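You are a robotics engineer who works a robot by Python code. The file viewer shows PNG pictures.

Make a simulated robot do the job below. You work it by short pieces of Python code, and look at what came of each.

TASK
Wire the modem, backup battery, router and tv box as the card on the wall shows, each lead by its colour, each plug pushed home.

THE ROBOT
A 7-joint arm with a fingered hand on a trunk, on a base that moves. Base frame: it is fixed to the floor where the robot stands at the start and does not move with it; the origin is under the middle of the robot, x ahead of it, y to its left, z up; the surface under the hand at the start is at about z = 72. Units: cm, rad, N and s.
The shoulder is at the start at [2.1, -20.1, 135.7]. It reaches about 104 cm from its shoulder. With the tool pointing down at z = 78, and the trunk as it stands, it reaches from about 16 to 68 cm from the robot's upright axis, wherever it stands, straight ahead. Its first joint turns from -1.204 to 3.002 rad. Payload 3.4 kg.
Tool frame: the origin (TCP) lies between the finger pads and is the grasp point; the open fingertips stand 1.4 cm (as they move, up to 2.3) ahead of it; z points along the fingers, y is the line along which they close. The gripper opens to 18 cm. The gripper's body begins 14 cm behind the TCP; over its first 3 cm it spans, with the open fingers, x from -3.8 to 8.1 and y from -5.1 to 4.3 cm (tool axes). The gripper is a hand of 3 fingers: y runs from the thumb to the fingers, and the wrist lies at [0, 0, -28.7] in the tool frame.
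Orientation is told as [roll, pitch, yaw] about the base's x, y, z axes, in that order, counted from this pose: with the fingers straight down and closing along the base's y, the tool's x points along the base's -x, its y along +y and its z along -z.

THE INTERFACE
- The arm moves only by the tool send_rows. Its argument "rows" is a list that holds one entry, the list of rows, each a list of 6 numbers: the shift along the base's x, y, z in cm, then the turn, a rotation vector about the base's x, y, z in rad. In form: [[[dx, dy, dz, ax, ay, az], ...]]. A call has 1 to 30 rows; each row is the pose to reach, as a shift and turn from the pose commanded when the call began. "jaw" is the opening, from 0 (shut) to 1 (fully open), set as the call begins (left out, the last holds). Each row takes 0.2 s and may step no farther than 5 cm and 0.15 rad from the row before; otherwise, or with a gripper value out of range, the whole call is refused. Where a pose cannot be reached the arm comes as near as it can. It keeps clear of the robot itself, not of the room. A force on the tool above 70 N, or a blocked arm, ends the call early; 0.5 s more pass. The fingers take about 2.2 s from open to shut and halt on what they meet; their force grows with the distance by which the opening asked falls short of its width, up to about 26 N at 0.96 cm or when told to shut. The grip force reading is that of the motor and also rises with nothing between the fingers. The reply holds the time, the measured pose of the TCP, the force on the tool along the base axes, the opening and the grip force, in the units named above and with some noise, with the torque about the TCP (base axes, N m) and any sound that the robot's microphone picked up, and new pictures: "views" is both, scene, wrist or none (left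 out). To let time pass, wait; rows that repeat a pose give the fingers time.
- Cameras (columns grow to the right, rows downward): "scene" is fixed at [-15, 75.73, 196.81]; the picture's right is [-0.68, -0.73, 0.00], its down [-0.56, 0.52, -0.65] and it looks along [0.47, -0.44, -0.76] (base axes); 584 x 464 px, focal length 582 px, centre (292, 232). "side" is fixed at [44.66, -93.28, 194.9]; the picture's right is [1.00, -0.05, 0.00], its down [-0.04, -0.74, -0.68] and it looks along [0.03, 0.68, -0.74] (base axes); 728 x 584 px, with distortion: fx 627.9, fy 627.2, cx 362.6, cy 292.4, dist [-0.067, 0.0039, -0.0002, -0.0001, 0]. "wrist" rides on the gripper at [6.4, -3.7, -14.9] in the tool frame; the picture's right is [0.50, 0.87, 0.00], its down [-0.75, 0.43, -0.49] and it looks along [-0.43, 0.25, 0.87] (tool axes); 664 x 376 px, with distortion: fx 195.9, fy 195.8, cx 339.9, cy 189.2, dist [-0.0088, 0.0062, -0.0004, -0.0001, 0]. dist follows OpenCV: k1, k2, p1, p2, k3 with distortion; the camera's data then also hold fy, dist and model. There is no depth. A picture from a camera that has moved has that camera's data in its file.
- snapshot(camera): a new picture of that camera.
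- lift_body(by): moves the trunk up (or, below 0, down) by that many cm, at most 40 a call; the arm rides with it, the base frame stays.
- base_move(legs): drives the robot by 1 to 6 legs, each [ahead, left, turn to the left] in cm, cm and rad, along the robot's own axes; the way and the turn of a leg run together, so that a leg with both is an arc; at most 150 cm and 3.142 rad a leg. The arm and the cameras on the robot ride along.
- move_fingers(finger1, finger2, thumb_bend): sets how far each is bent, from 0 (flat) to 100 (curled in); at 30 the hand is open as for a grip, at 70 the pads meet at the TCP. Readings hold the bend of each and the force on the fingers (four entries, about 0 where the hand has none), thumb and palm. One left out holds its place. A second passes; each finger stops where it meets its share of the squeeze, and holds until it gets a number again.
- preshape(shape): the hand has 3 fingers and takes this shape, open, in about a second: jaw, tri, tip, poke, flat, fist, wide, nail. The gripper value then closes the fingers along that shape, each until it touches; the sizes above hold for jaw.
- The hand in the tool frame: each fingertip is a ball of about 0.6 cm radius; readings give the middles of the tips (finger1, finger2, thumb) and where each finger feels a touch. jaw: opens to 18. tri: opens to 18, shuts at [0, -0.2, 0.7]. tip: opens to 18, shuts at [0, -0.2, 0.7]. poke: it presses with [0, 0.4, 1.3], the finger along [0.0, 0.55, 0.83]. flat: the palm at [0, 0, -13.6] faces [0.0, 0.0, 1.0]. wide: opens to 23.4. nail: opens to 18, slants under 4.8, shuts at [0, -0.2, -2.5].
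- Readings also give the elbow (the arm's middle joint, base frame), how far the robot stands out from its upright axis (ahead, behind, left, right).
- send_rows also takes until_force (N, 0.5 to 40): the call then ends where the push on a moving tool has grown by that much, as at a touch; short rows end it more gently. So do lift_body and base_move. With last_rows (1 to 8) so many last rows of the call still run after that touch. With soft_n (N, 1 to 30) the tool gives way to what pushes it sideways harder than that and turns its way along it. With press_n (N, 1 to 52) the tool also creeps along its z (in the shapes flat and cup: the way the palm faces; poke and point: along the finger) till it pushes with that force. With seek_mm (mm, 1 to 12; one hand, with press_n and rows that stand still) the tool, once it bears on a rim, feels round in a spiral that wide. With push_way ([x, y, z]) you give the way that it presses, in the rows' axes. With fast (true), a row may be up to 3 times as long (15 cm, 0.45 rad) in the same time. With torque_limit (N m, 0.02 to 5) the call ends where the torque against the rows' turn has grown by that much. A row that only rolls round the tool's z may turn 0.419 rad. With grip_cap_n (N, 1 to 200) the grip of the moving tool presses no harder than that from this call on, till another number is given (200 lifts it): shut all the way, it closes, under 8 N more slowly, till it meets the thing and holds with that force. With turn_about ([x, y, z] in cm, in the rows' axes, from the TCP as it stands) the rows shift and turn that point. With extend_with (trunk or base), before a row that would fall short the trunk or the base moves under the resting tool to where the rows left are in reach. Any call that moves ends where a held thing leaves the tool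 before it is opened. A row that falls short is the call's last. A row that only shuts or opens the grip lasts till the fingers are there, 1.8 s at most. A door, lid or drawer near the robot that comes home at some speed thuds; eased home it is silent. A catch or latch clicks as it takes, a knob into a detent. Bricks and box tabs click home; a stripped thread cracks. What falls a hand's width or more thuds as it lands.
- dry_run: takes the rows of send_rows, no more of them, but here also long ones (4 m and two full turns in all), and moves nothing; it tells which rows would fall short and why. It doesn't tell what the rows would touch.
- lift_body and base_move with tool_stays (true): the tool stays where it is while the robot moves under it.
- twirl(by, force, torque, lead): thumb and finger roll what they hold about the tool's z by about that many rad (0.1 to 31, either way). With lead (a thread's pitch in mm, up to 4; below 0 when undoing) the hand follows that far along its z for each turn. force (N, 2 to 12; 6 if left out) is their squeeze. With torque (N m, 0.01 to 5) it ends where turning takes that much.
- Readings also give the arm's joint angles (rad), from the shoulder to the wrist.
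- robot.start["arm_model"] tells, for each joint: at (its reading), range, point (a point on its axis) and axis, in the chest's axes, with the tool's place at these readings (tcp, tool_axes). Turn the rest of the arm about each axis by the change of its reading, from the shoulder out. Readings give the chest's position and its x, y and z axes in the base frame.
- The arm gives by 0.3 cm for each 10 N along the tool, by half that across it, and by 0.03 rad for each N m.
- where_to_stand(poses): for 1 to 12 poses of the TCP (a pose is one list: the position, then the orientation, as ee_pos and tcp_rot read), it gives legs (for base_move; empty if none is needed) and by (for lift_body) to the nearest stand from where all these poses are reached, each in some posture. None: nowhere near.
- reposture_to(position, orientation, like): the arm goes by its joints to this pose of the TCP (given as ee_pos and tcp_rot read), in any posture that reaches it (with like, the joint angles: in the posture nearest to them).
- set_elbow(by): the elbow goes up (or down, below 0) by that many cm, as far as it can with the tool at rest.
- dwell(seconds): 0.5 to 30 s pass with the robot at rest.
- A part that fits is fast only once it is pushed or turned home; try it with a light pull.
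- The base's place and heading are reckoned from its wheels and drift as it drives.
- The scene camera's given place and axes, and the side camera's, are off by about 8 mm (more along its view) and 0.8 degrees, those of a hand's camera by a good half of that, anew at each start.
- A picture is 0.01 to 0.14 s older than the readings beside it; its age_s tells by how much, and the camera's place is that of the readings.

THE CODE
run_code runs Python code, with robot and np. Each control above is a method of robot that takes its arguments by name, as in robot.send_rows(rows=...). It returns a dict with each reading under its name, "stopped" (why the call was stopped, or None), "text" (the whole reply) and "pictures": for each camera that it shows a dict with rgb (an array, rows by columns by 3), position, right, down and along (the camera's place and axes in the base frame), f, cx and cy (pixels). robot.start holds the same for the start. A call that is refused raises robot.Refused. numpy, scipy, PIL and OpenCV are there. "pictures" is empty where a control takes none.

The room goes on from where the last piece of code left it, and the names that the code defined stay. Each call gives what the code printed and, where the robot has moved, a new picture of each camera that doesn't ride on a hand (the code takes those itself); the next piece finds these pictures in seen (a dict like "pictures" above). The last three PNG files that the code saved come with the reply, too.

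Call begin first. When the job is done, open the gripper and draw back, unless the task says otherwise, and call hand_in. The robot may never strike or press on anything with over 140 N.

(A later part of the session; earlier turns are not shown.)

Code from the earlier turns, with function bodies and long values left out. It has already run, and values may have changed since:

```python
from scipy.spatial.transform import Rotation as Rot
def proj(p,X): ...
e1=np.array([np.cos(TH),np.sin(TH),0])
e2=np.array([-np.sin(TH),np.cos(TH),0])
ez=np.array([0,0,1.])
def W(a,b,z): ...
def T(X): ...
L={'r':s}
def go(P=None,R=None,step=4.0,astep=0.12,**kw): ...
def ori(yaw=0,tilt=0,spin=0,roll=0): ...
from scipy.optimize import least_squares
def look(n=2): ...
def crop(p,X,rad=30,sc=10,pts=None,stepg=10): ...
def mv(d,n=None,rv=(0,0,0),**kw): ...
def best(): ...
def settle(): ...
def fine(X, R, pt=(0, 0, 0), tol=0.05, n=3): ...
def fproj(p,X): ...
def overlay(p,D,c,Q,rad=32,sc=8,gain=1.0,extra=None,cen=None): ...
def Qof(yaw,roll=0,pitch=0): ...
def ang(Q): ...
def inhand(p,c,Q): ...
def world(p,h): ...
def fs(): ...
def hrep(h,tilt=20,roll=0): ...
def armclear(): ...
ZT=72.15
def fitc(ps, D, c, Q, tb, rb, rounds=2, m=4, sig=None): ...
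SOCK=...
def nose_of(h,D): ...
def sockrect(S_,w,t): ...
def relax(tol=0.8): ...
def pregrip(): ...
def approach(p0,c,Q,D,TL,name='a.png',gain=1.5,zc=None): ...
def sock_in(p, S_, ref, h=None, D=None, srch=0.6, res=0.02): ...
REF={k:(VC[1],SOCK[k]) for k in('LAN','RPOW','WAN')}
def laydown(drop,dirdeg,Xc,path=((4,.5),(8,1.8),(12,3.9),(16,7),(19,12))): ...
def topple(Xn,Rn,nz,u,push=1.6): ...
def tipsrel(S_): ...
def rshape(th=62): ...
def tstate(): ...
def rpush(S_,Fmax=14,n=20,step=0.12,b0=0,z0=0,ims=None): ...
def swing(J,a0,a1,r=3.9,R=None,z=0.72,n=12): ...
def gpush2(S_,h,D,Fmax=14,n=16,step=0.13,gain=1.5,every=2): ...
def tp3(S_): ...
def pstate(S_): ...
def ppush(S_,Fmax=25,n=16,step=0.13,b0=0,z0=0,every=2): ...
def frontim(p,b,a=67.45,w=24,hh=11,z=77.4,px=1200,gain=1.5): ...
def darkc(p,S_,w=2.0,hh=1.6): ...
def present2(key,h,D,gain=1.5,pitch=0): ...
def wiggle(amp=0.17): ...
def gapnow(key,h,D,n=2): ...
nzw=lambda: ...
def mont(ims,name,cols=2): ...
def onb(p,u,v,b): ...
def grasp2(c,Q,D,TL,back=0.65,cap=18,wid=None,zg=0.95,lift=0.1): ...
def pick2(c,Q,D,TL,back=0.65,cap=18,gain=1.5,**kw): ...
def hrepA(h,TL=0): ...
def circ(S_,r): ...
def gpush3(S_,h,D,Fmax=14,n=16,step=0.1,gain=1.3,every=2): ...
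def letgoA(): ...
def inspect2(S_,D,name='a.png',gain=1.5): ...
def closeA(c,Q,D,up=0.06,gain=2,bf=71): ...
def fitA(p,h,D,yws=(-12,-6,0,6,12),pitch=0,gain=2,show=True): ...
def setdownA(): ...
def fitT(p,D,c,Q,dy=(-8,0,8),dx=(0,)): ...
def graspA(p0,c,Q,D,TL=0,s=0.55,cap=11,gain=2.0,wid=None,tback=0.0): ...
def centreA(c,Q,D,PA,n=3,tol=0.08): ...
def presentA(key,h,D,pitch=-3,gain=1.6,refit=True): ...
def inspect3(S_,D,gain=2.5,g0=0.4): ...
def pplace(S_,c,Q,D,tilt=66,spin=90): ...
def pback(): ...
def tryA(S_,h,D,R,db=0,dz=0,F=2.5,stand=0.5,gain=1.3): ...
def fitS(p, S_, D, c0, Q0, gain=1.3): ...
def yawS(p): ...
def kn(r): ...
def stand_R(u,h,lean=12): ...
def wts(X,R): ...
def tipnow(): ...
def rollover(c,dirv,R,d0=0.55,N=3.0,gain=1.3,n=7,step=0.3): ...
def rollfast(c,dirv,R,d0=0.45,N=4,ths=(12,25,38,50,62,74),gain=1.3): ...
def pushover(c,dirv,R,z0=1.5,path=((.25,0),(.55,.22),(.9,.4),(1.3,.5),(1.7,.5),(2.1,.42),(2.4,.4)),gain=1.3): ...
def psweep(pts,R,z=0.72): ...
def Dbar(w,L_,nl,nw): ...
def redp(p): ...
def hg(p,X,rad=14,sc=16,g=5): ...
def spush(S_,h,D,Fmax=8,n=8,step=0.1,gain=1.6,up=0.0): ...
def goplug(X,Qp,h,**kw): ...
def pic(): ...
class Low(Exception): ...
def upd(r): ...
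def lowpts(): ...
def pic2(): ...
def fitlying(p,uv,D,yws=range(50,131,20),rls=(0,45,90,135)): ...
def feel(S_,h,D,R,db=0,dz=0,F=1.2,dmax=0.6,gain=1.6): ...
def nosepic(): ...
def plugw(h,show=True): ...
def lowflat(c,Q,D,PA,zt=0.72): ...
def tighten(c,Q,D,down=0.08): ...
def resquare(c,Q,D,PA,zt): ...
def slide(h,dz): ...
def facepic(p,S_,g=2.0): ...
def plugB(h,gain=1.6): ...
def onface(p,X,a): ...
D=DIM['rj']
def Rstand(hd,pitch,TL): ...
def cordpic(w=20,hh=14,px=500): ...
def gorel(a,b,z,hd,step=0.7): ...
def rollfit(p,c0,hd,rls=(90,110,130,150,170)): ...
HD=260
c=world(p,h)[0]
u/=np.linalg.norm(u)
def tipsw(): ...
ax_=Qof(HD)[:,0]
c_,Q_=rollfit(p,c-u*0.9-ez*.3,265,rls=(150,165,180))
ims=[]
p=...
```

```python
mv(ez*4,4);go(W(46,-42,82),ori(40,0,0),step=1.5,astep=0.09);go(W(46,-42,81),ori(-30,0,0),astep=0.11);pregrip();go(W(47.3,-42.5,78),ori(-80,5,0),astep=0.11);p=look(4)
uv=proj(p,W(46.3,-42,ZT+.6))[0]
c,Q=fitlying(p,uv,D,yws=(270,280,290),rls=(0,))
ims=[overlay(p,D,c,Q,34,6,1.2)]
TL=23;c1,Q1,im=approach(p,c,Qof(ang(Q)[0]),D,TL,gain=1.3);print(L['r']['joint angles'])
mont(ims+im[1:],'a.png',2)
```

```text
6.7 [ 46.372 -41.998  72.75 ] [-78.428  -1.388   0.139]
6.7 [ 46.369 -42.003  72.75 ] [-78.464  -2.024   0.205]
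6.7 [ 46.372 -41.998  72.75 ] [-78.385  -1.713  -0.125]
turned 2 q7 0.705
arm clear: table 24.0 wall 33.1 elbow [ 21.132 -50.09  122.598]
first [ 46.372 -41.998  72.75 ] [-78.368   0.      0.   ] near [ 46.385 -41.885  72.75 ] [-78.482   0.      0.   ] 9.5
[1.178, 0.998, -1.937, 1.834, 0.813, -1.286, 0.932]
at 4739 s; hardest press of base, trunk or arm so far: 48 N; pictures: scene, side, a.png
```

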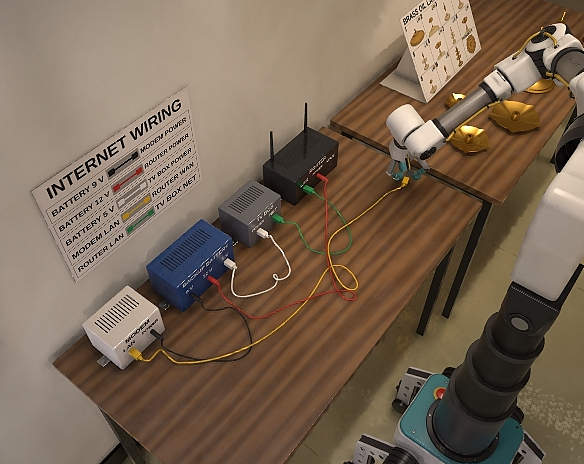

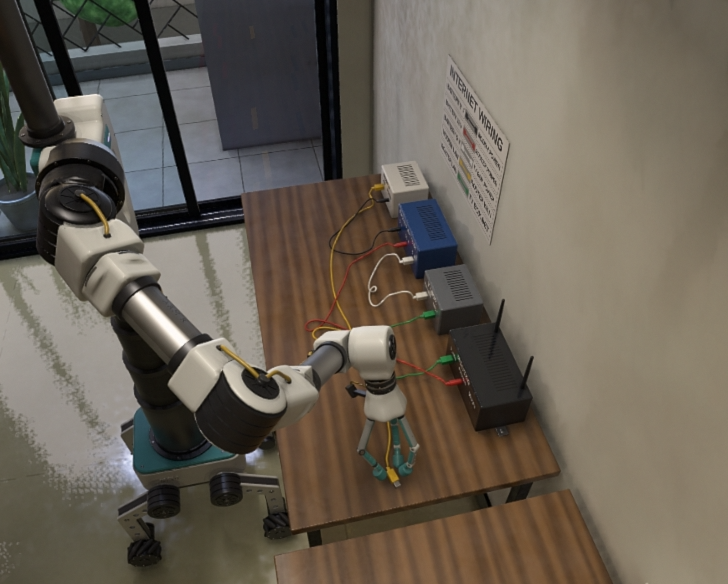

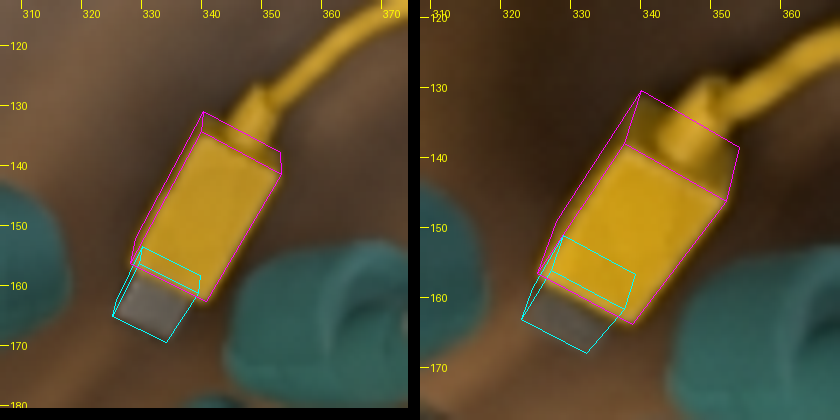

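```python
h0,h,ims=pick2(c1,Q1,D,TL,back=0.72,cap=22,lift=0.06)
mont(ims,'a.png',2)
```

```text
touch at 0.87 [4.0, 0.1, 0.0, 0.1, 0.0, 0.0] [[0.72, 0.55, 0.8], [-0.82, 0.52, 0.68], [-0.02, -3.17, 0.75]]
at grasp [ 0.073  0.021 -0.373]
ff [2.7, 0.0, 0.0] gf 1.9 tips [[0.59, -0.59, 0.87], [-0.82, 0.56, 0.74], [0.01, -3.23, 0.73]] touch [[0.67, -1.01, 1.3], None, [0.05, -2.7, 0.71]] F [0.358 0.131 1.45 ]
seen at [-0.563  0.415  0.   ] [-70.913   0.      0.   ]
ff [7.1, 4.3, 0.1] gf 10.8 tips [[0.69, 0.21, 0.68], [-0.52, 0.39, 0.69], [-0.05, -2.04, 0.91]] touch [[0.59, -0.1, 0.87], [-0.55, -0.04, 0.6], [0.07, -1.68, 1.0]] F [ 0.412 -0.903  2.47 ]
in hand c [-0.26  -0.999  1.049] yaw,pitch,roll [23.168 -0.001  0.298]
ff [4.9, 6.1, 0.1] gf 10.8 tips [[0.56, 0.28, 0.66], [-0.79, 0.38, 0.79], [-0.05, -2.04, 0.91]] touch [[0.63, -0.19, 0.76], [-0.71, -0.06, 1.06], [-0.03, -1.71, 0.93]] F [-0.155 -0.136  0.02 ]
in hand c [-0.235 -1.08   1.074] yaw,pitch,roll [22.004  5.636  2.997]
at 4763 s; hardest press of base, trunk or arm so far: 48 N; pictures: scene, side, a.png
```

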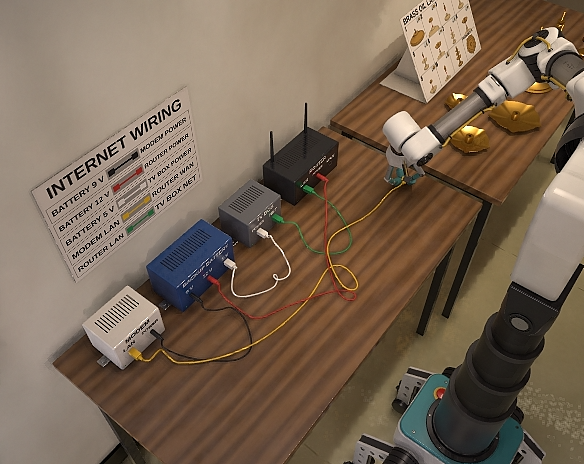

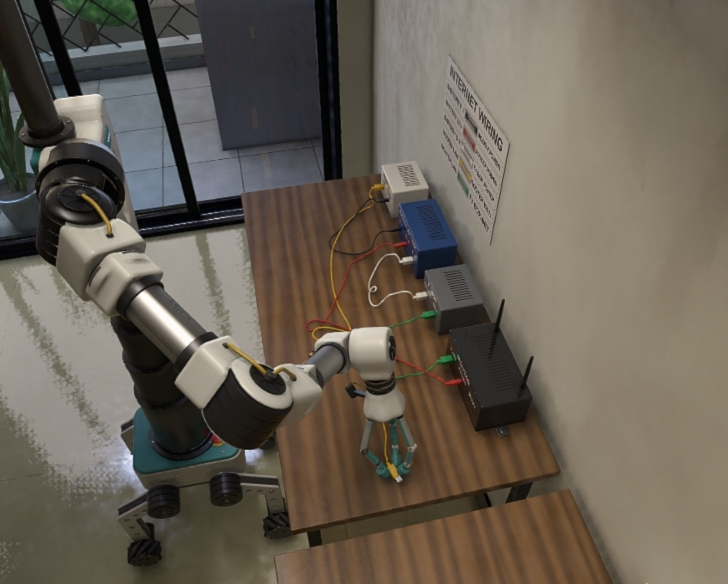

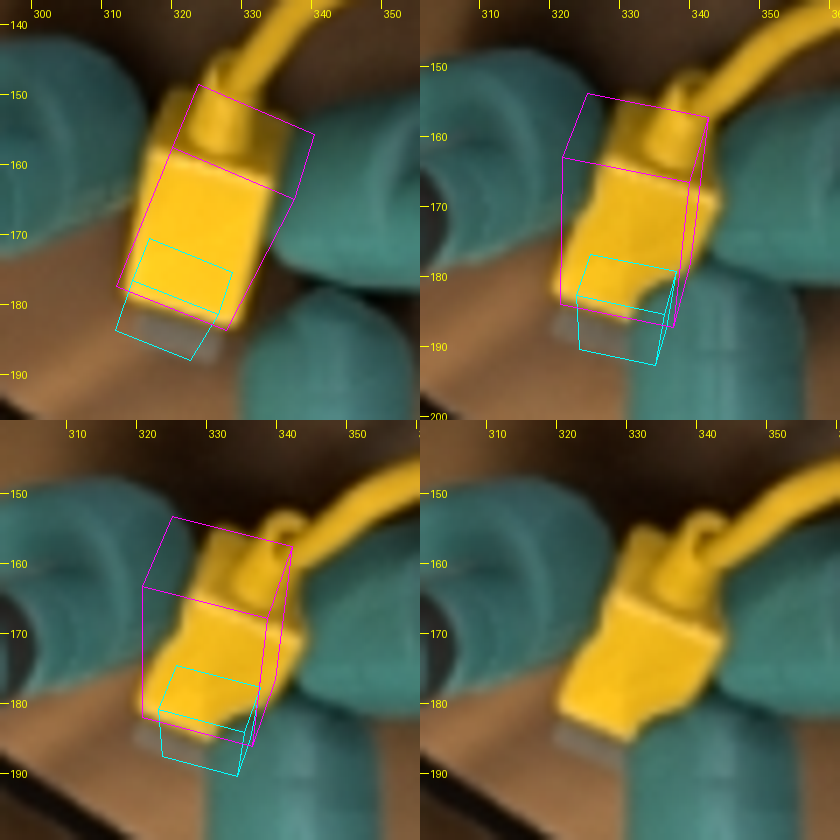

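```python
mv(ez*2,4);settle();fs();p=look(5);res=[];yw0=-78.5
for dy in (2,8):
  for pt in (0,8,16):
    c0=p['Pt']+p['Rt']@np.array([-0.3,-0.9,1.2])
    c_,Q_,e=fitc([p],D,c0,Qof(yw0+dy,0,pt),[p['Rt'][:,1],p['Rt'][:,0]],np.eye(3),rounds=3);res.append((e,c_,Q_))
res.sort(key=lambda k:k[0])
for e,c_,Q_ in res: print(round(e,1),end=' ');hrep(inhand(p,c_,Q_),TL)
mont([overlay(p,D,r_[1],r_[2],24,9,1.2) for r_ in res[:2]]+[crop(dict(p,rgb=p['rgb']*1.5),res[0][1],24,9)],'a.png',3)
```

```text
ff [4.8, 5.9, 0.0] gf 11.2 tips [[0.56, 0.28, 0.66], [-0.79, 0.38, 0.79], [-0.05, -2.04, 0.91]] touch [[0.63, -0.15, 0.65], [-0.75, -0.02, 1.06], [0.02, -1.76, 0.97]] F [ 0.181 -0.011 -0.28 ]
12.3 in hand c [-0.053 -0.978  1.2  ] yaw,pitch,roll [ 5.36  12.51  -6.017]
12.3 in hand c [-0.053 -0.979  1.2  ] yaw,pitch,roll [ 5.312 12.539 -5.956]
13.6 in hand c [-0.275 -0.899  1.2  ] yaw,pitch,roll [5.609 3.417 1.575]
13.6 in hand c [-0.274 -0.896  1.2  ] yaw,pitch,roll [6.008 3.203 1.457]
13.6 in hand c [-0.28  -0.892  1.2  ] yaw,pitch,roll [5.888 3.306 4.248]
13.7 in hand c [-0.282 -0.891  1.2  ] yaw,pitch,roll [5.805 3.184 2.893]
at 4766 s; hardest press of base, trunk or arm so far: 48 N; pictures: scene, side, a.png
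```

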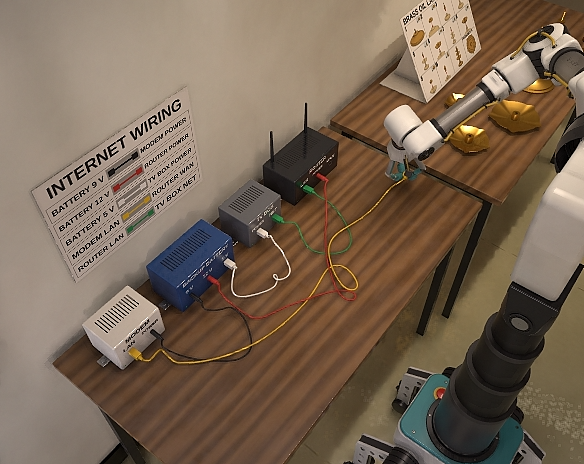

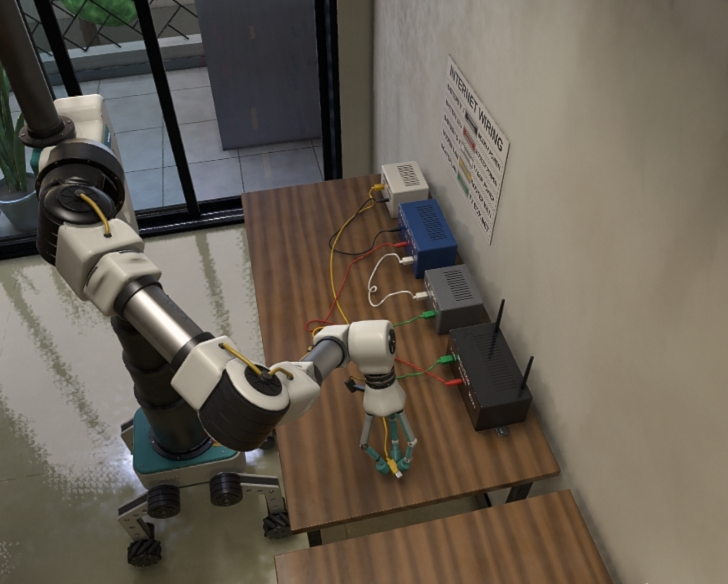

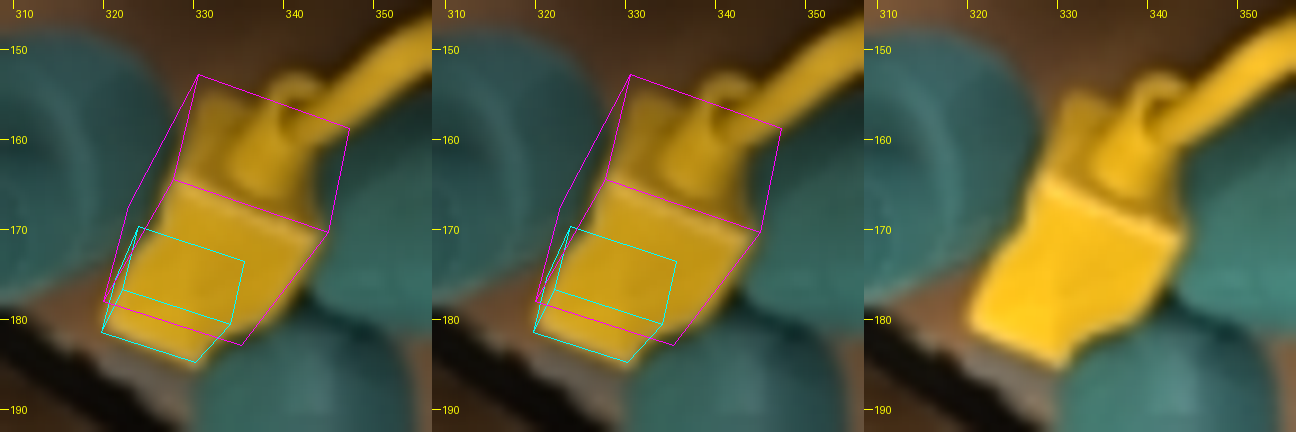

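```python
h=inhand(p,res[3][1],res[3][2])
for X,hd in [(W(50,-42,ZT+4),-60),(W(55,-39,ZT+4.4),-35),(W(58,-34.5,ZT+4.4),-12),(W(58.5,-31.4,ZT+4.4),0)]:
    goplug(X,Qof(hd),h,step=0.8,astep=0.07)
settle();fs();armclear();print(L['r']['joint angles'])
S2=SOCK['WAN'].copy();p=look(5);cw,Qw=world(p,h);res=[]
for dx in (-0.1,0.1):
  for pt in (-4,0,5):
    c_,Q_,e=fitc([p],D,cw+p['Rt'][:,0]*dx,Qof(0,0,pt),[p['Rt'][:,1],p['Rt'][:,0]],np.eye(3),rounds=3);res.append((e,c_,Q_))
res.sort(key=lambda k:k[0])
for e,c_,Q_ in res: print(round(e,1),end=' ');hrep(inhand(p,c_,Q_),TL)
mont([overlay(p,D,r_[1],r_[2],24,9,1.4) for r_ in res[:1]]+[overlay(p,D,cw,Qw,24,9,1.4),crop(dict(p,rgb=p['rgb']*1.8),cw,24,9)],'a.png',3)
```

```text
ff [4.9, 5.9, 0.0] gf 10.5 tips [[0.56, 0.28, 0.66], [-0.79, 0.38, 0.79], [-0.05, -2.04, 0.91]] touch [[0.6, -0.28, 0.69], [-0.7, -0.03, 0.99], [0.01, -1.66, 0.86]] F [ 0.279  0.145 -0.23 ]
arm clear: table 22.9 wall 32.7 elbow [ 23.807 -48.804 124.47 ]
[1.304, 0.935, -2.131, 1.803, 0.527, -0.806, 0.016]
10.1 in hand c [-0.286 -0.916  1.2  ] yaw,pitch,roll [ 3.845  4.756 -3.017]
10.1 in hand c [-0.287 -0.915  1.2  ] yaw,pitch,roll [ 3.935  4.751 -3.069]
10.1 in hand c [-0.288 -0.914  1.2  ] yaw,pitch,roll [ 3.935  4.67  -3.055]
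10.2 in hand c [-0.287 -0.914  1.2  ] yaw,pitch,roll [ 3.953  4.734 -3.179]
10.2 in hand c [-0.29  -0.905  1.2  ] yaw,pitch,roll [ 3.661  4.555 -2.387]
10.2 in hand c [-0.287 -0.907  1.2  ] yaw,pitch,roll [ 4.069  4.685 -2.114]
at 4774 s; hardest press of base, trunk or arm so far: 48 N; pictures: scene, side, a.png
```

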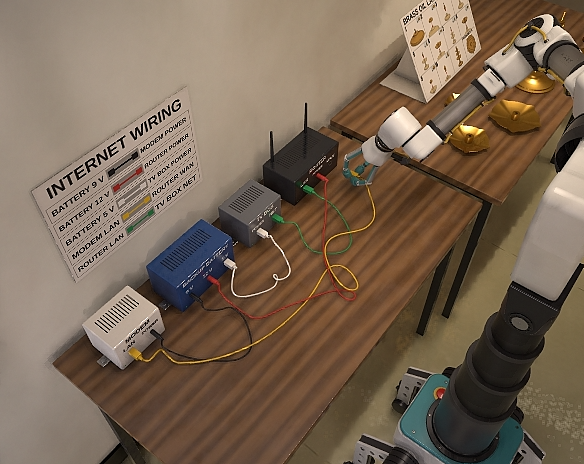

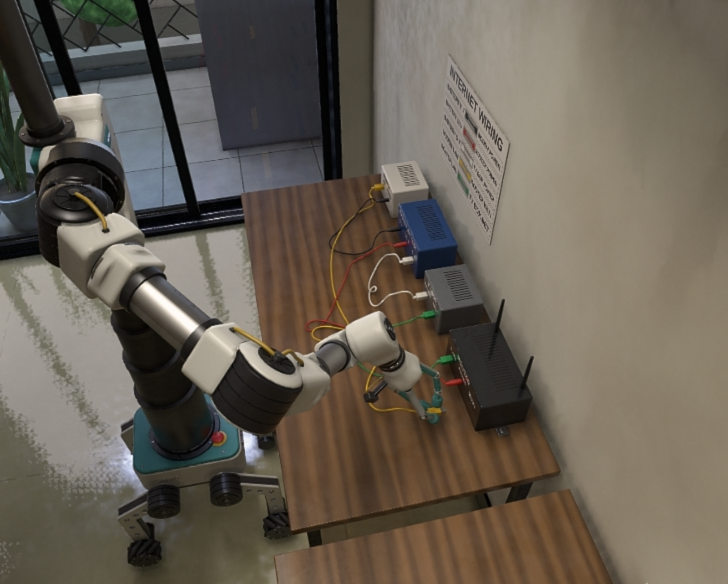

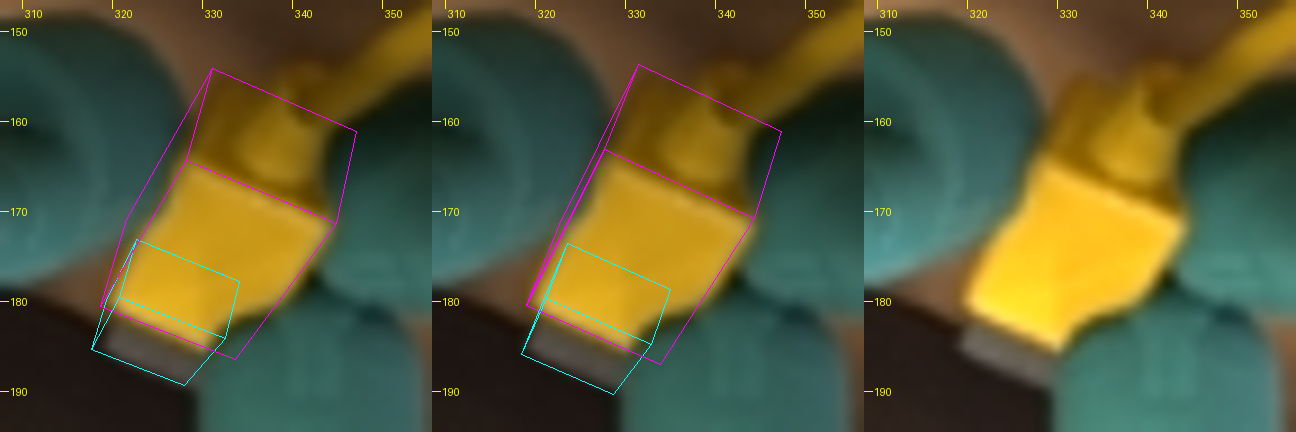

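```python
Lh,wh,th=D['L']/2,D['w']/2,D['t']/2;xn=Lh+D['nl']
ptsP=np.array([[xn,-D['nw']/2,D['nt']/2],[xn,D['nw']/2,D['nt']/2],[Lh,-wh,th],[-Lh,-wh,th],[-Lh,wh,th],[-Lh,-wh,-th]])
uvs=np.array([[319,185.3],[329.2,189.8],[319.8,180.7],[328.2,164.3],[344.2,171.2],[331,155.0]])
h_s=slide(h,-0.08);cw,Qw=world(p,h_s)
def unp(x): return cw+p['Rt'][:,0]*x[0]+p['Rt'][:,1]*x[1],Rot.from_rotvec(x[2:]).as_matrix()@Qw
def rs(x):
    c_,Q_=unp(x);return np.r_[(fproj(p,c_+ptsP@Q_.T)-uvs).ravel(),x[2:]*5]
o=least_squares(rs,np.zeros(5));h=inhand(p,*unp(o.x));hrep(h,TL);print(np.round(o.fun,1))
R=Qof(0,0,-0.5)@h[1].T;nz=nose_of(h,D)
go(S2-e1*1.8-R@nz,R,step=0.7);print(fine(S2-e1*1.0,R,nz));armclear()
p=look(4); Sn,sc=sock_in(p,S2,REF['WAN'],h,D);print(T(Sn-S2),sc);fs()
mont([overlay(p,D,*world(p,h),24,9,2.0,[sockrect(Sn,D['nw']+.1,D['nt']+.1)],Sn-e1*1.5),crop(dict(p,rgb=p['rgb']*2.6),Sn-e1*1.5,24,9),facepic(p,Sn,3)],'a.png',3)
```

```text
in hand c [-0.24  -0.885  1.12 ] yaw,pitch,roll [ 6.156  6.47  -0.955]
[-0.5  0.2  0.6  0.1 -0.3 -0.1 -0.5  0.2  0.5  0.4  0.2 -0.8 -0.3  0.2  0. ]
[ 0.067 -0.138  0.053]
arm clear: table 21.6 wall 29.4 elbow [ 24.764 -47.737 123.511]
[ 0.   -0.12  0.08] 0.96285105
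ff [5.1, 5.7, 0.0] gf 11.0 tips [[0.56, 0.28, 0.66], [-0.79, 0.38, 0.79], [-0.05, -2.04, 0.91]] touch [[0.56, -0.16, 0.7], [-0.67, -0.07, 1.03], [0.0, -1.72, 0.9]] F [-0.157 -0.145  0.   ]
at 4780 s; hardest press of base, trunk or arm so far: 48 N; pictures: scene, side, a.png
```

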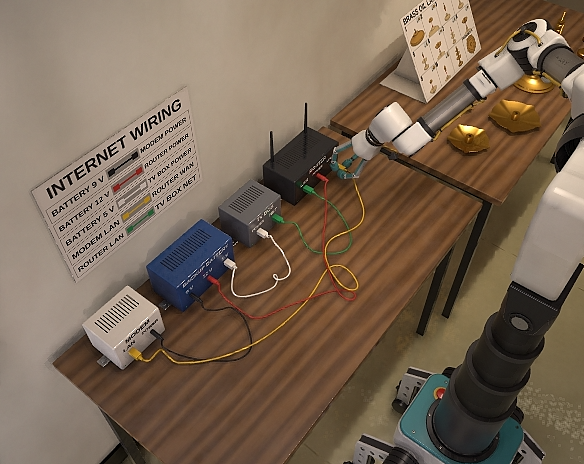

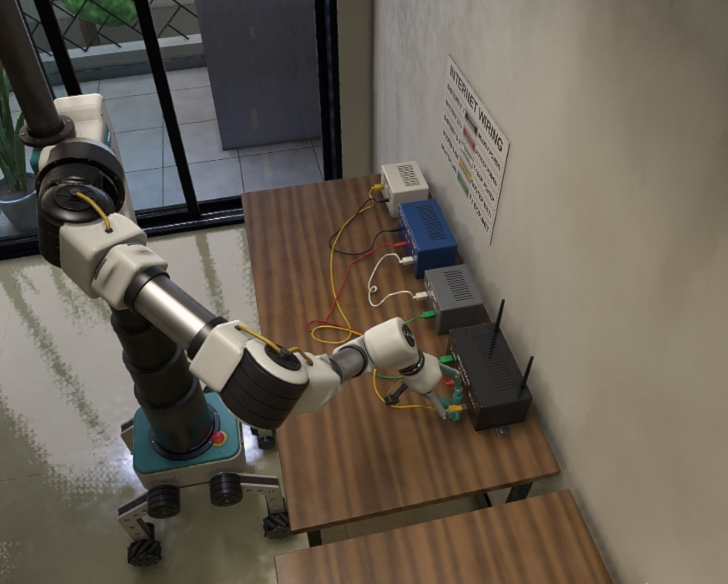

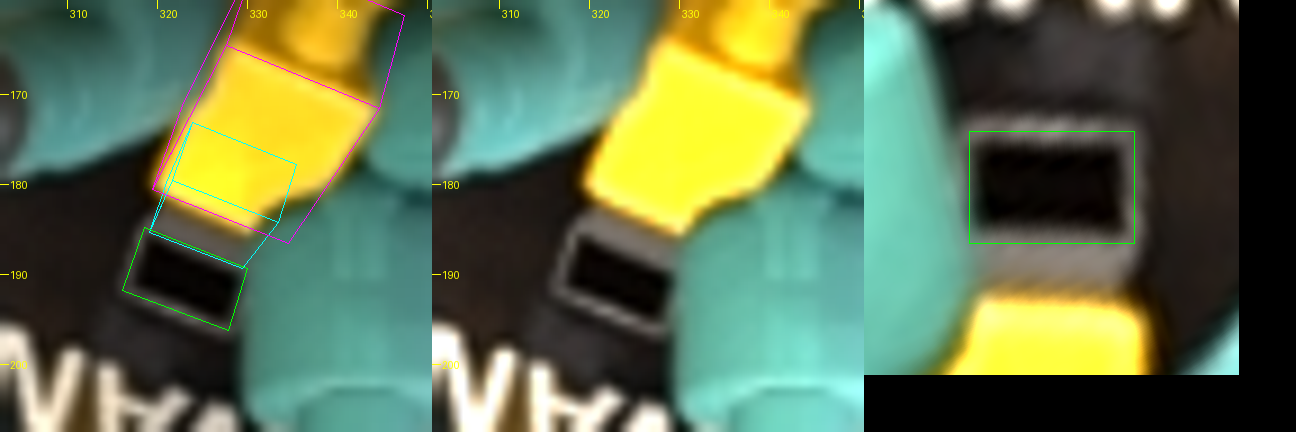

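```python
S2=Sn
R=Qof(0,-2,-0.5)@h[1].T
ims=feel(S2,h,D,R,0.0,0.0,F=1.5,dmax=0.6,gain=2.0)
p=look(4)
mont(ims+[facepic(p,S2,3)],'a.png',3)
```

```text
[-0.35  0.09  0.04] [ 0.  -0.2  0.2] [5.1, 5.9] 11.0 
[-0.29  0.1  -0.02] [ 0.1  0.1 -0. ] [5.1, 5.8] 10.9 
[-0.15 -0.01  0.09] [ 0.2 -0.3 -0.3] [5.2, 5.8] 10.9 
[-0.06  0.04 -0.06] [ 0.3 -0.2 -0.1] [5.2, 5.7] 10.9 
[ 0.11  0.05 -0.02] [ 0.2 -0.1 -0.1] [5.1, 5.7] 10.8 
[ 0.11 -0.02 -0.02] [ 0.1 -0.2  0. ] [5.0, 6.1] 10.9 
[ 0.36 -0.03 -0.02] [-1.5 -0.8  0.4] [4.3, 5.7] 10.1 
[ 0.39 -0.06 -0.07] [-1.8  1.   0.6] [4.2, 7.2] 10.1 
ff [4.3, 7.3, 0.0] gf 10.2 tips [[0.92, 0.35, 0.18], [-0.68, 0.52, 0.86], [0.03, -1.96, 0.88]] touch [[0.94, -0.17, 0.44], [-0.71, 0.1, 1.1], [-0.02, -1.72, 0.89]] F [-2.618  1.     0.35 ]
at 4797 s; hardest press of base, trunk or arm so far: 48 N; pictures: scene, side, a.png
```

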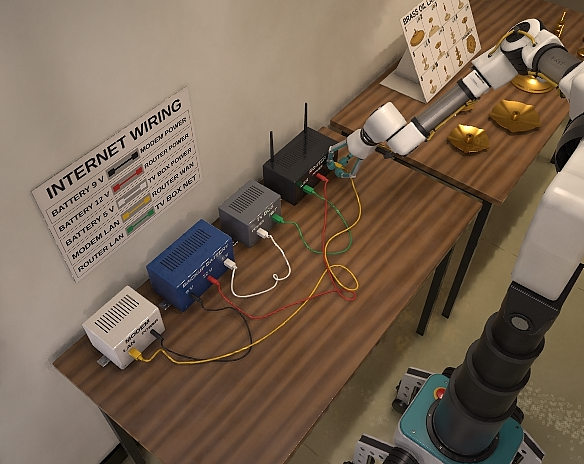

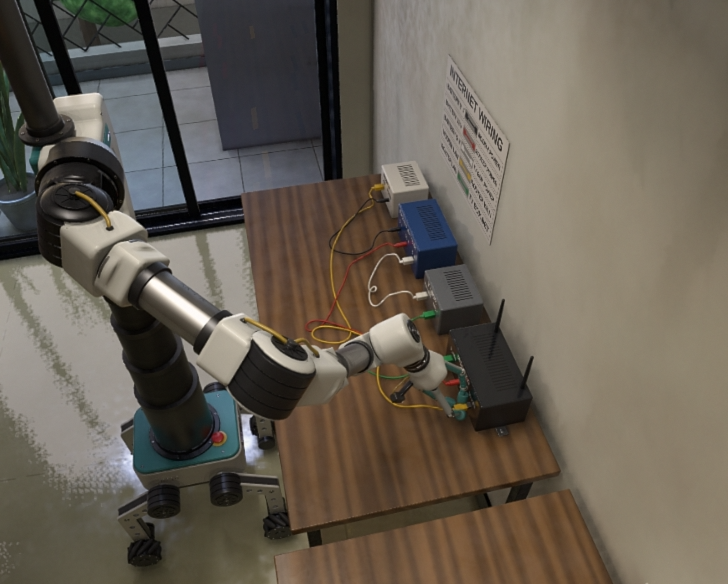

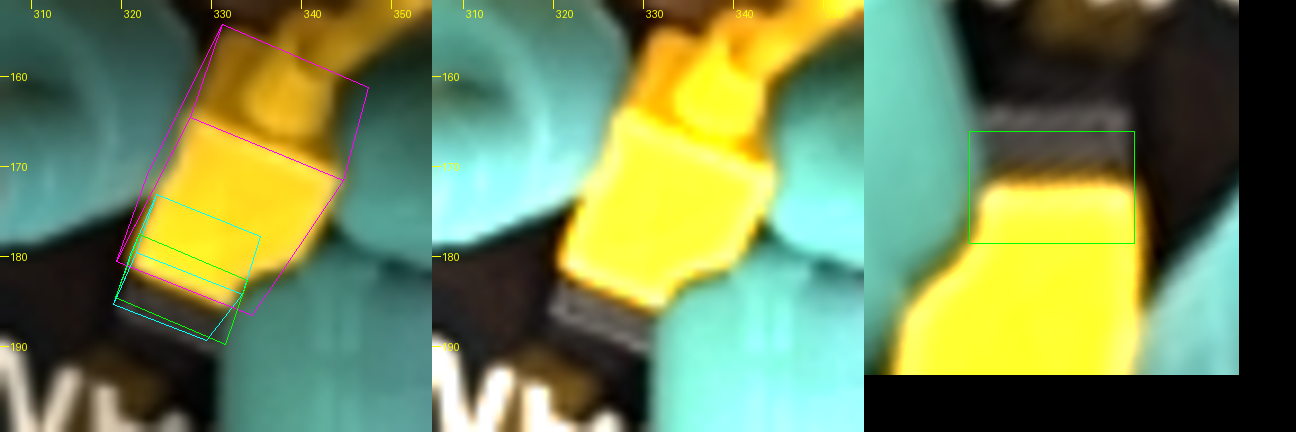

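```python
ims=gpush3(S2,h,D,Fmax=8,n=4,gain=1.6);fs()
p=look(4)
mont(ims[-3:]+[crop(dict(p,rgb=p['rgb']*2.5),S2-e1*1.5,24,8),facepic(p,S2,3)],'a.png',3)
```

```text
nose [ 0.48 -0.16 -0.09] F [-3.   0.9  0.2] ff [4.2, 7.3] 10.6 [70.0, 70.0, 66.0] None
nose [ 0.48 -0.17 -0.09] F [-3.4  1.  -0.1] ff [4.1, 7.2] 10.6 [70.0, 70.0, 66.0] None
nose [ 0.51 -0.14 -0.06] F [-3.9  0.  -0. ] ff [4.3, 6.8] 10.6 [70.0, 70.0, 66.0] None
nose [ 0.6  -0.13 -0.13] F [-4.2  0.8  0.1] ff [4.0, 7.4] 10.7 [70.0, 70.0, 66.0] None
ff [4.1, 7.0, 0.0] gf 10.6 tips [[0.91, 0.18, 0.25], [-0.54, 0.52, 0.75], [0.03, -1.96, 0.88]] touch [[0.93, -0.2, 0.42], [-0.52, 0.1, 1.11], [0.03, -1.67, 0.91]] F [-3.994  0.142 -0.16 ]
at 4803 s; hardest press of base, trunk or arm so far: 48 N; pictures: scene, side, a.png
```

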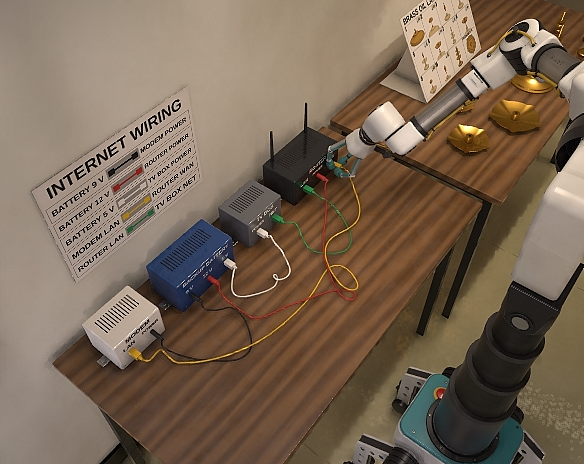

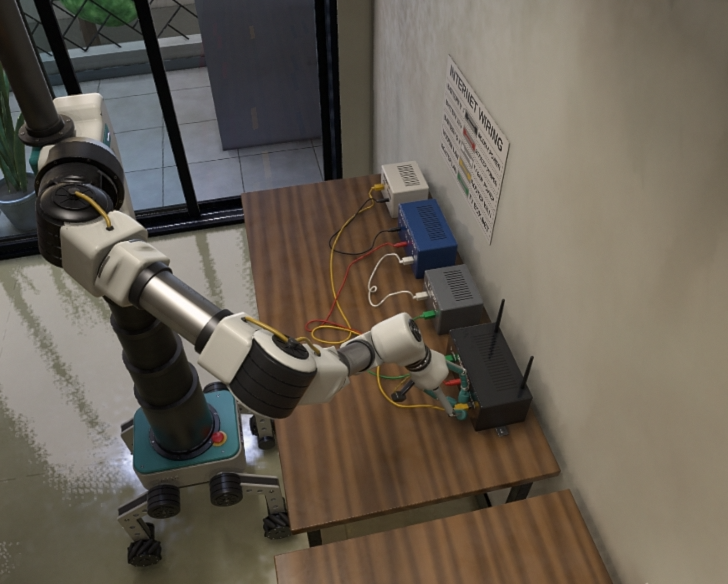

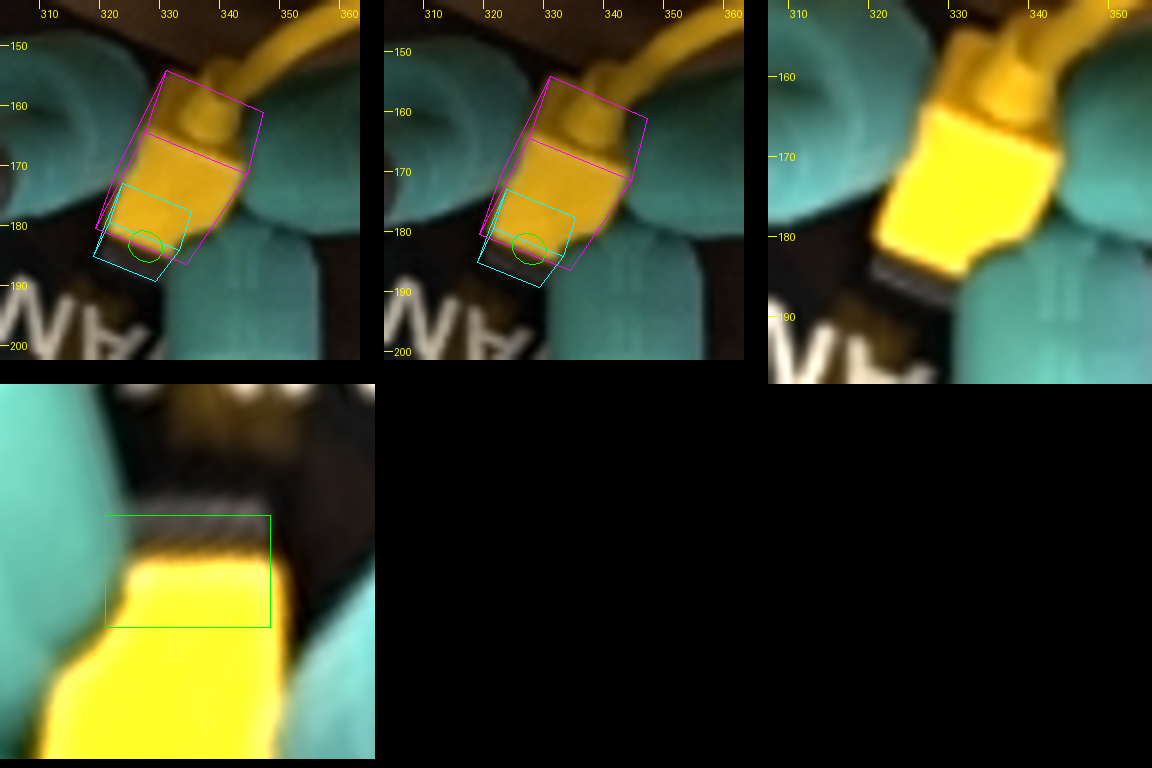

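```python
ims=gpush3(S2,h,D,Fmax=8,n=5,gain=1.6);fs()
p=look(4)
mont(ims[-3:]+[crop(dict(p,rgb=p['rgb']*2.5),S2-e1*1.5,24,8),facepic(p,S2,3)],'a.png',3)
```

```text
nose [ 0.76 -0.11 -0.1 ] F [-4.4  0.2  0.6] ff [4.1, 7.1] 10.5 [70.0, 70.0, 66.0] None
nose [ 0.77 -0.1  -0.08] F [-5.1  0.4  0.5] ff [4.2, 6.9] 10.6 [70.0, 70.0, 66.0] None
nose [ 0.87 -0.05 -0.05] F [-6.3  0.1  0.1] ff [4.2, 7.1] 10.6 [70.0, 70.0, 65.0] None
nose [ 1.05 -0.05 -0.1 ] F [-6.6 -0.   0.1] ff [4.2, 7.2] 10.6 [70.0, 70.0, 65.0] None
nose [ 1.07 -0.02 -0.1 ] F [-7.8  0.   0.4] ff [4.1, 7.2] 10.6 [70.0, 70.0, 65.0] None
ff [4.1, 7.2, 0.1] gf 11.1 tips [[0.97, 0.22, 0.23], [-0.45, 0.46, 0.72], [0.0, -2.11, 0.91]] touch [[1.03, -0.35, 0.44], [-0.55, -0.06, 0.99], [0.11, -1.71, 0.84]] F [-7.842  0.015  0.41 ]
at 4811 s; hardest press of base, trunk or arm so far: 48 N; pictures: scene, side, a.png
```

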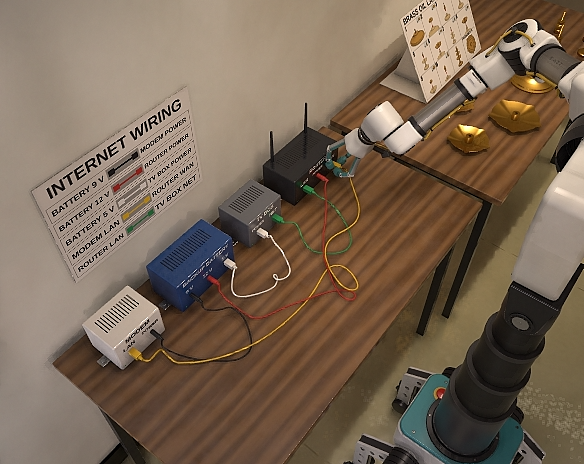

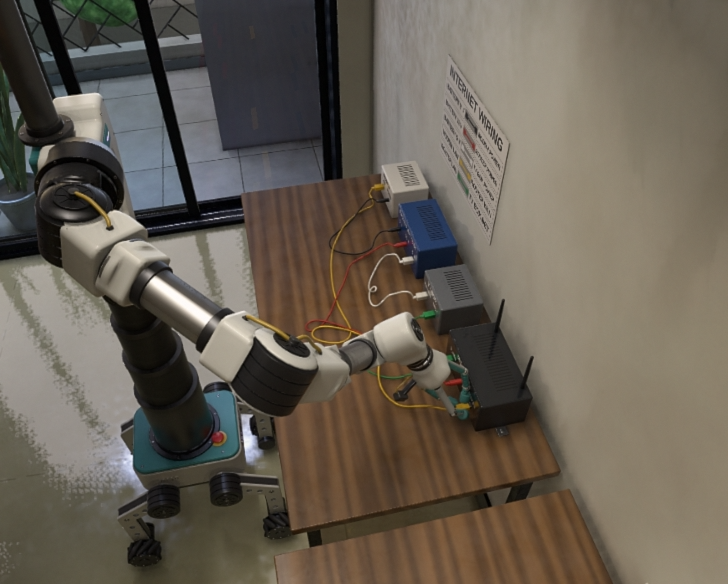

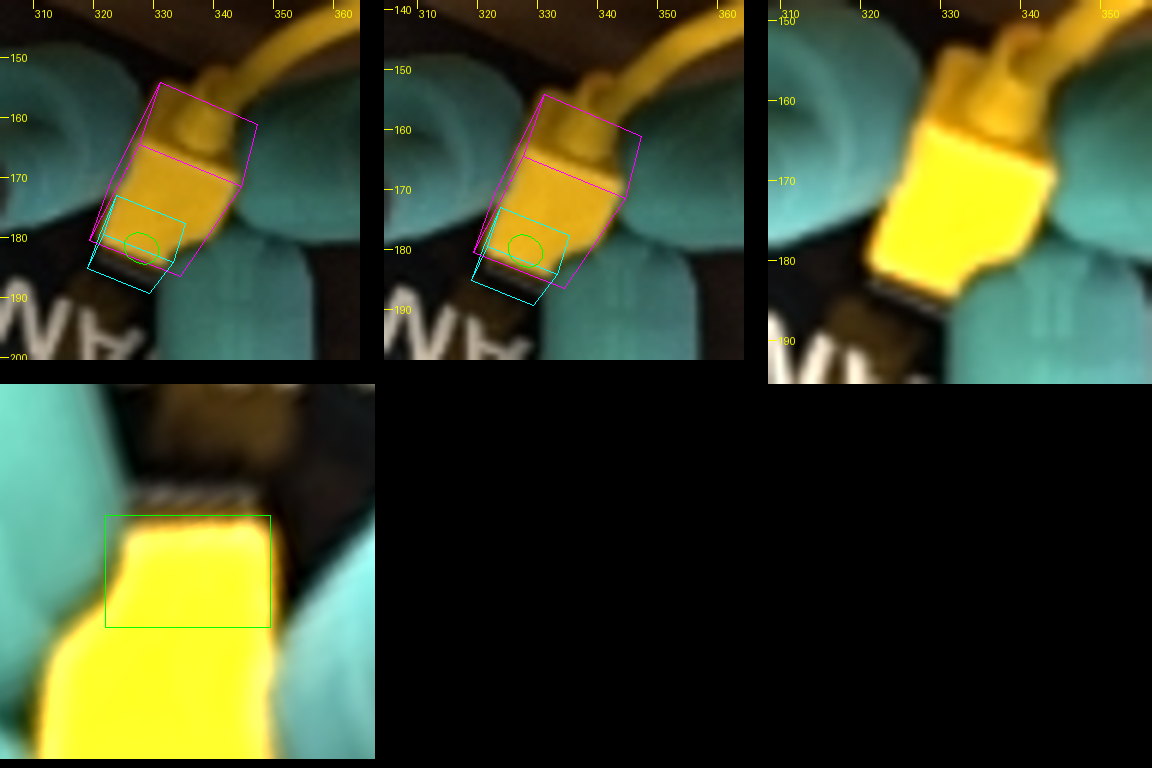

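```python
relax(1.2)
upd(robot.move_fingers(thumb_bend=57));settle();fs()
mv(e2*0.4-e1*0.3,2);settle();fs()
mv(ez*1.5-e1*0.8,4);mv(ez*2-e1*2,4);fs()
upd(robot.move_fingers(finger1=54,finger2=54,thumb_bend=54))
S_=SOCK['WAN'];c,Q,ps=inspect3(S_,D,1.6,0.45);armclear()
```

```text
relaxed [ 0.761 -0.527  0.49 ]
ff [1.0, 0.0, 0.1] gf 0.4 tips [[0.91, -0.4, 0.04], [-0.51, 0.31, 0.66], [-0.02, -4.09, 0.91]] touch [[0.75, -0.93, 0.17], None, None] F [-0.379  1.04   0.13 ]
ff [0.2, 0.0, 0.0] gf 0.3 tips [[0.85, -0.59, 0.03], [-0.51, 0.31, 0.66], [0.06, -4.02, 0.8]] touch None F [-0.3    0.377 -0.07 ]
ff [0.0, 0.0, 0.0] gf 0.1 tips [[0.85, -0.59, 0.03], [-0.51, 0.31, 0.66], [0.0, -3.88, 0.78]] touch None F [ 0.013 -0.51   0.3  ]
[-1.918 -0.306  0.045] [ 7.298 -0.923 -0.052] 11.874453261215336 front [-0.579 -0.134  0.067]
arm clear: table 32.7 wall 19.4 elbow [ 31.107 -42.25  128.02 ]
at 4833 s; hardest press of base, trunk or arm so far: 48 N; pictures: scene, side, a.png
```

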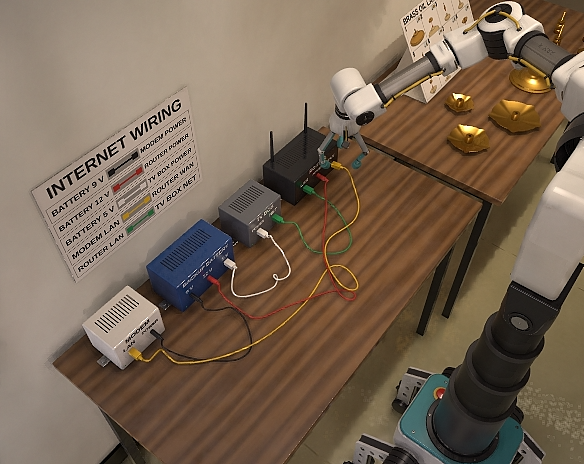

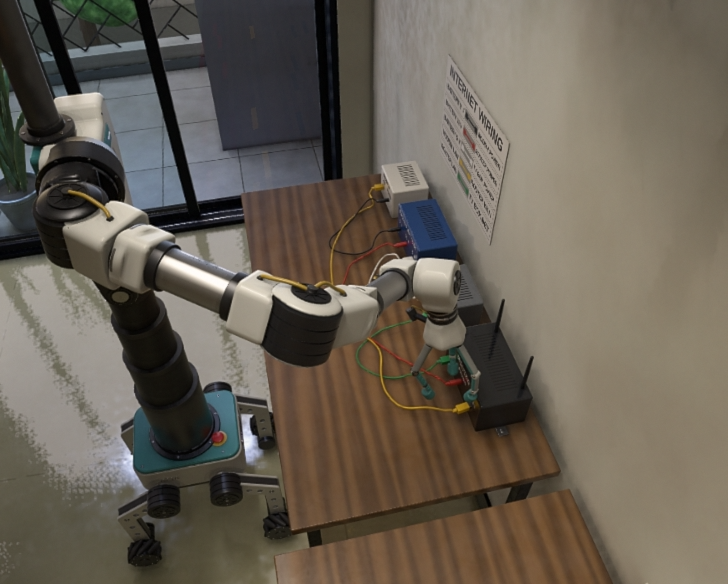

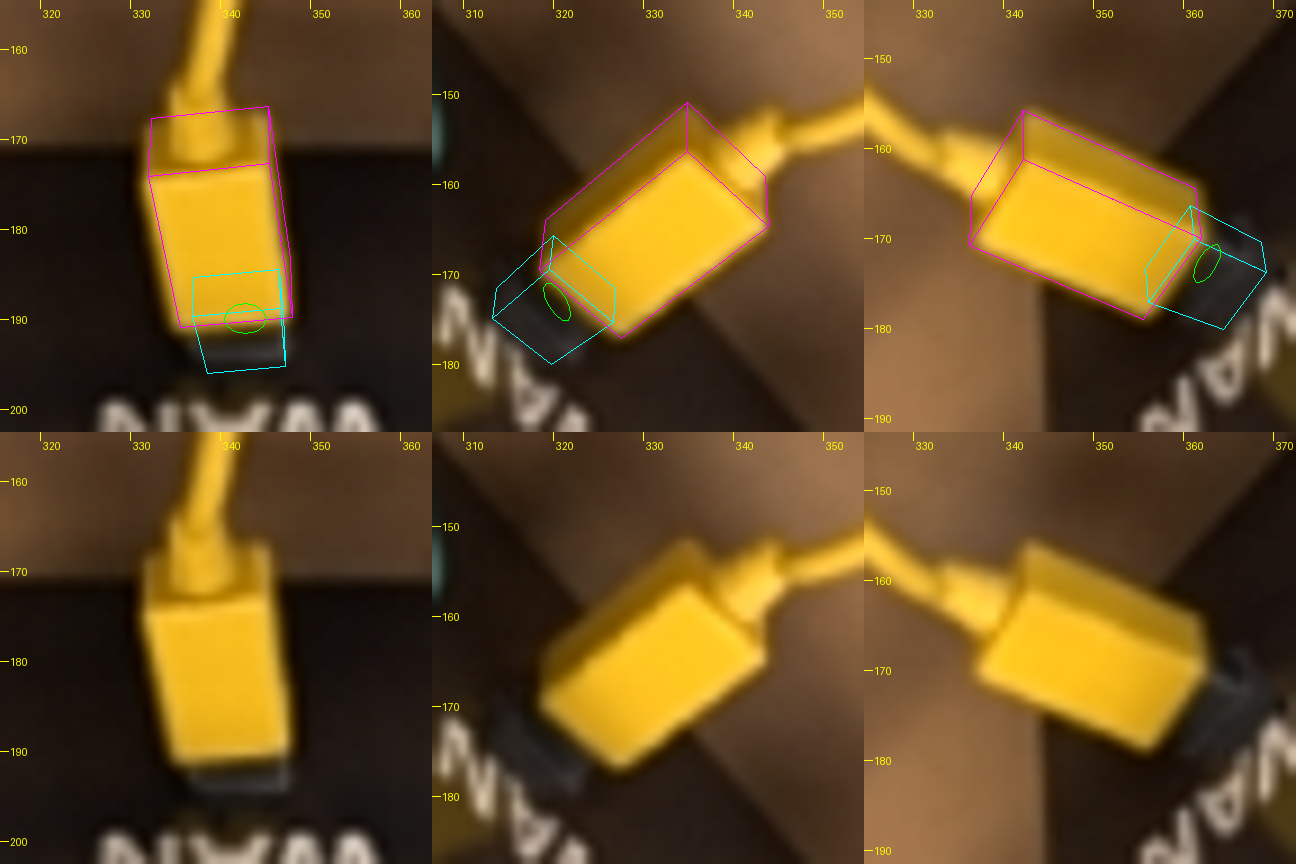

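```python
t,F=pplace(S_,c,Q,D)
p=look(2);mont([crop(dict(p,rgb=p['rgb']*1.3),S_-e1*2.5,30,7)],'a.png',1)
```

```text
relief end [-4.199 -0.598  0.005] PP [0.073 0.313 0.663]
arm clear: table 8.9 wall 44.4 elbow [ 18.664 -49.461 117.478]
[ 0.085  0.053 -0.014]
arm clear: table 7.9 wall 43.1 elbow [ 19.815 -48.464 116.759]
tips [-5.13 -0.58 -0.17] F [-0.1  0.1  0.2] ff [0.1, 0.0, 0.0] 0.0 None None
tips [-4.87 -0.63 -0.02] F [-0.2  0.1  0.2] ff [0.0, 0.0, 0.0] 0.1 None None
tips [-4.87 -0.63 -0.05] F [-1.9 -0.   0. ] ff [0.0, 0.1, 0.0] 0.0 None None
tips [-4.76 -0.57  0.05] F [-3.5 -0.1  0.1] ff [0.1, 0.0, 0.0] 0.0 None None
at 4861 s; hardest press of base, trunk or arm so far: 48 N; pictures: scene, side, a.png
```

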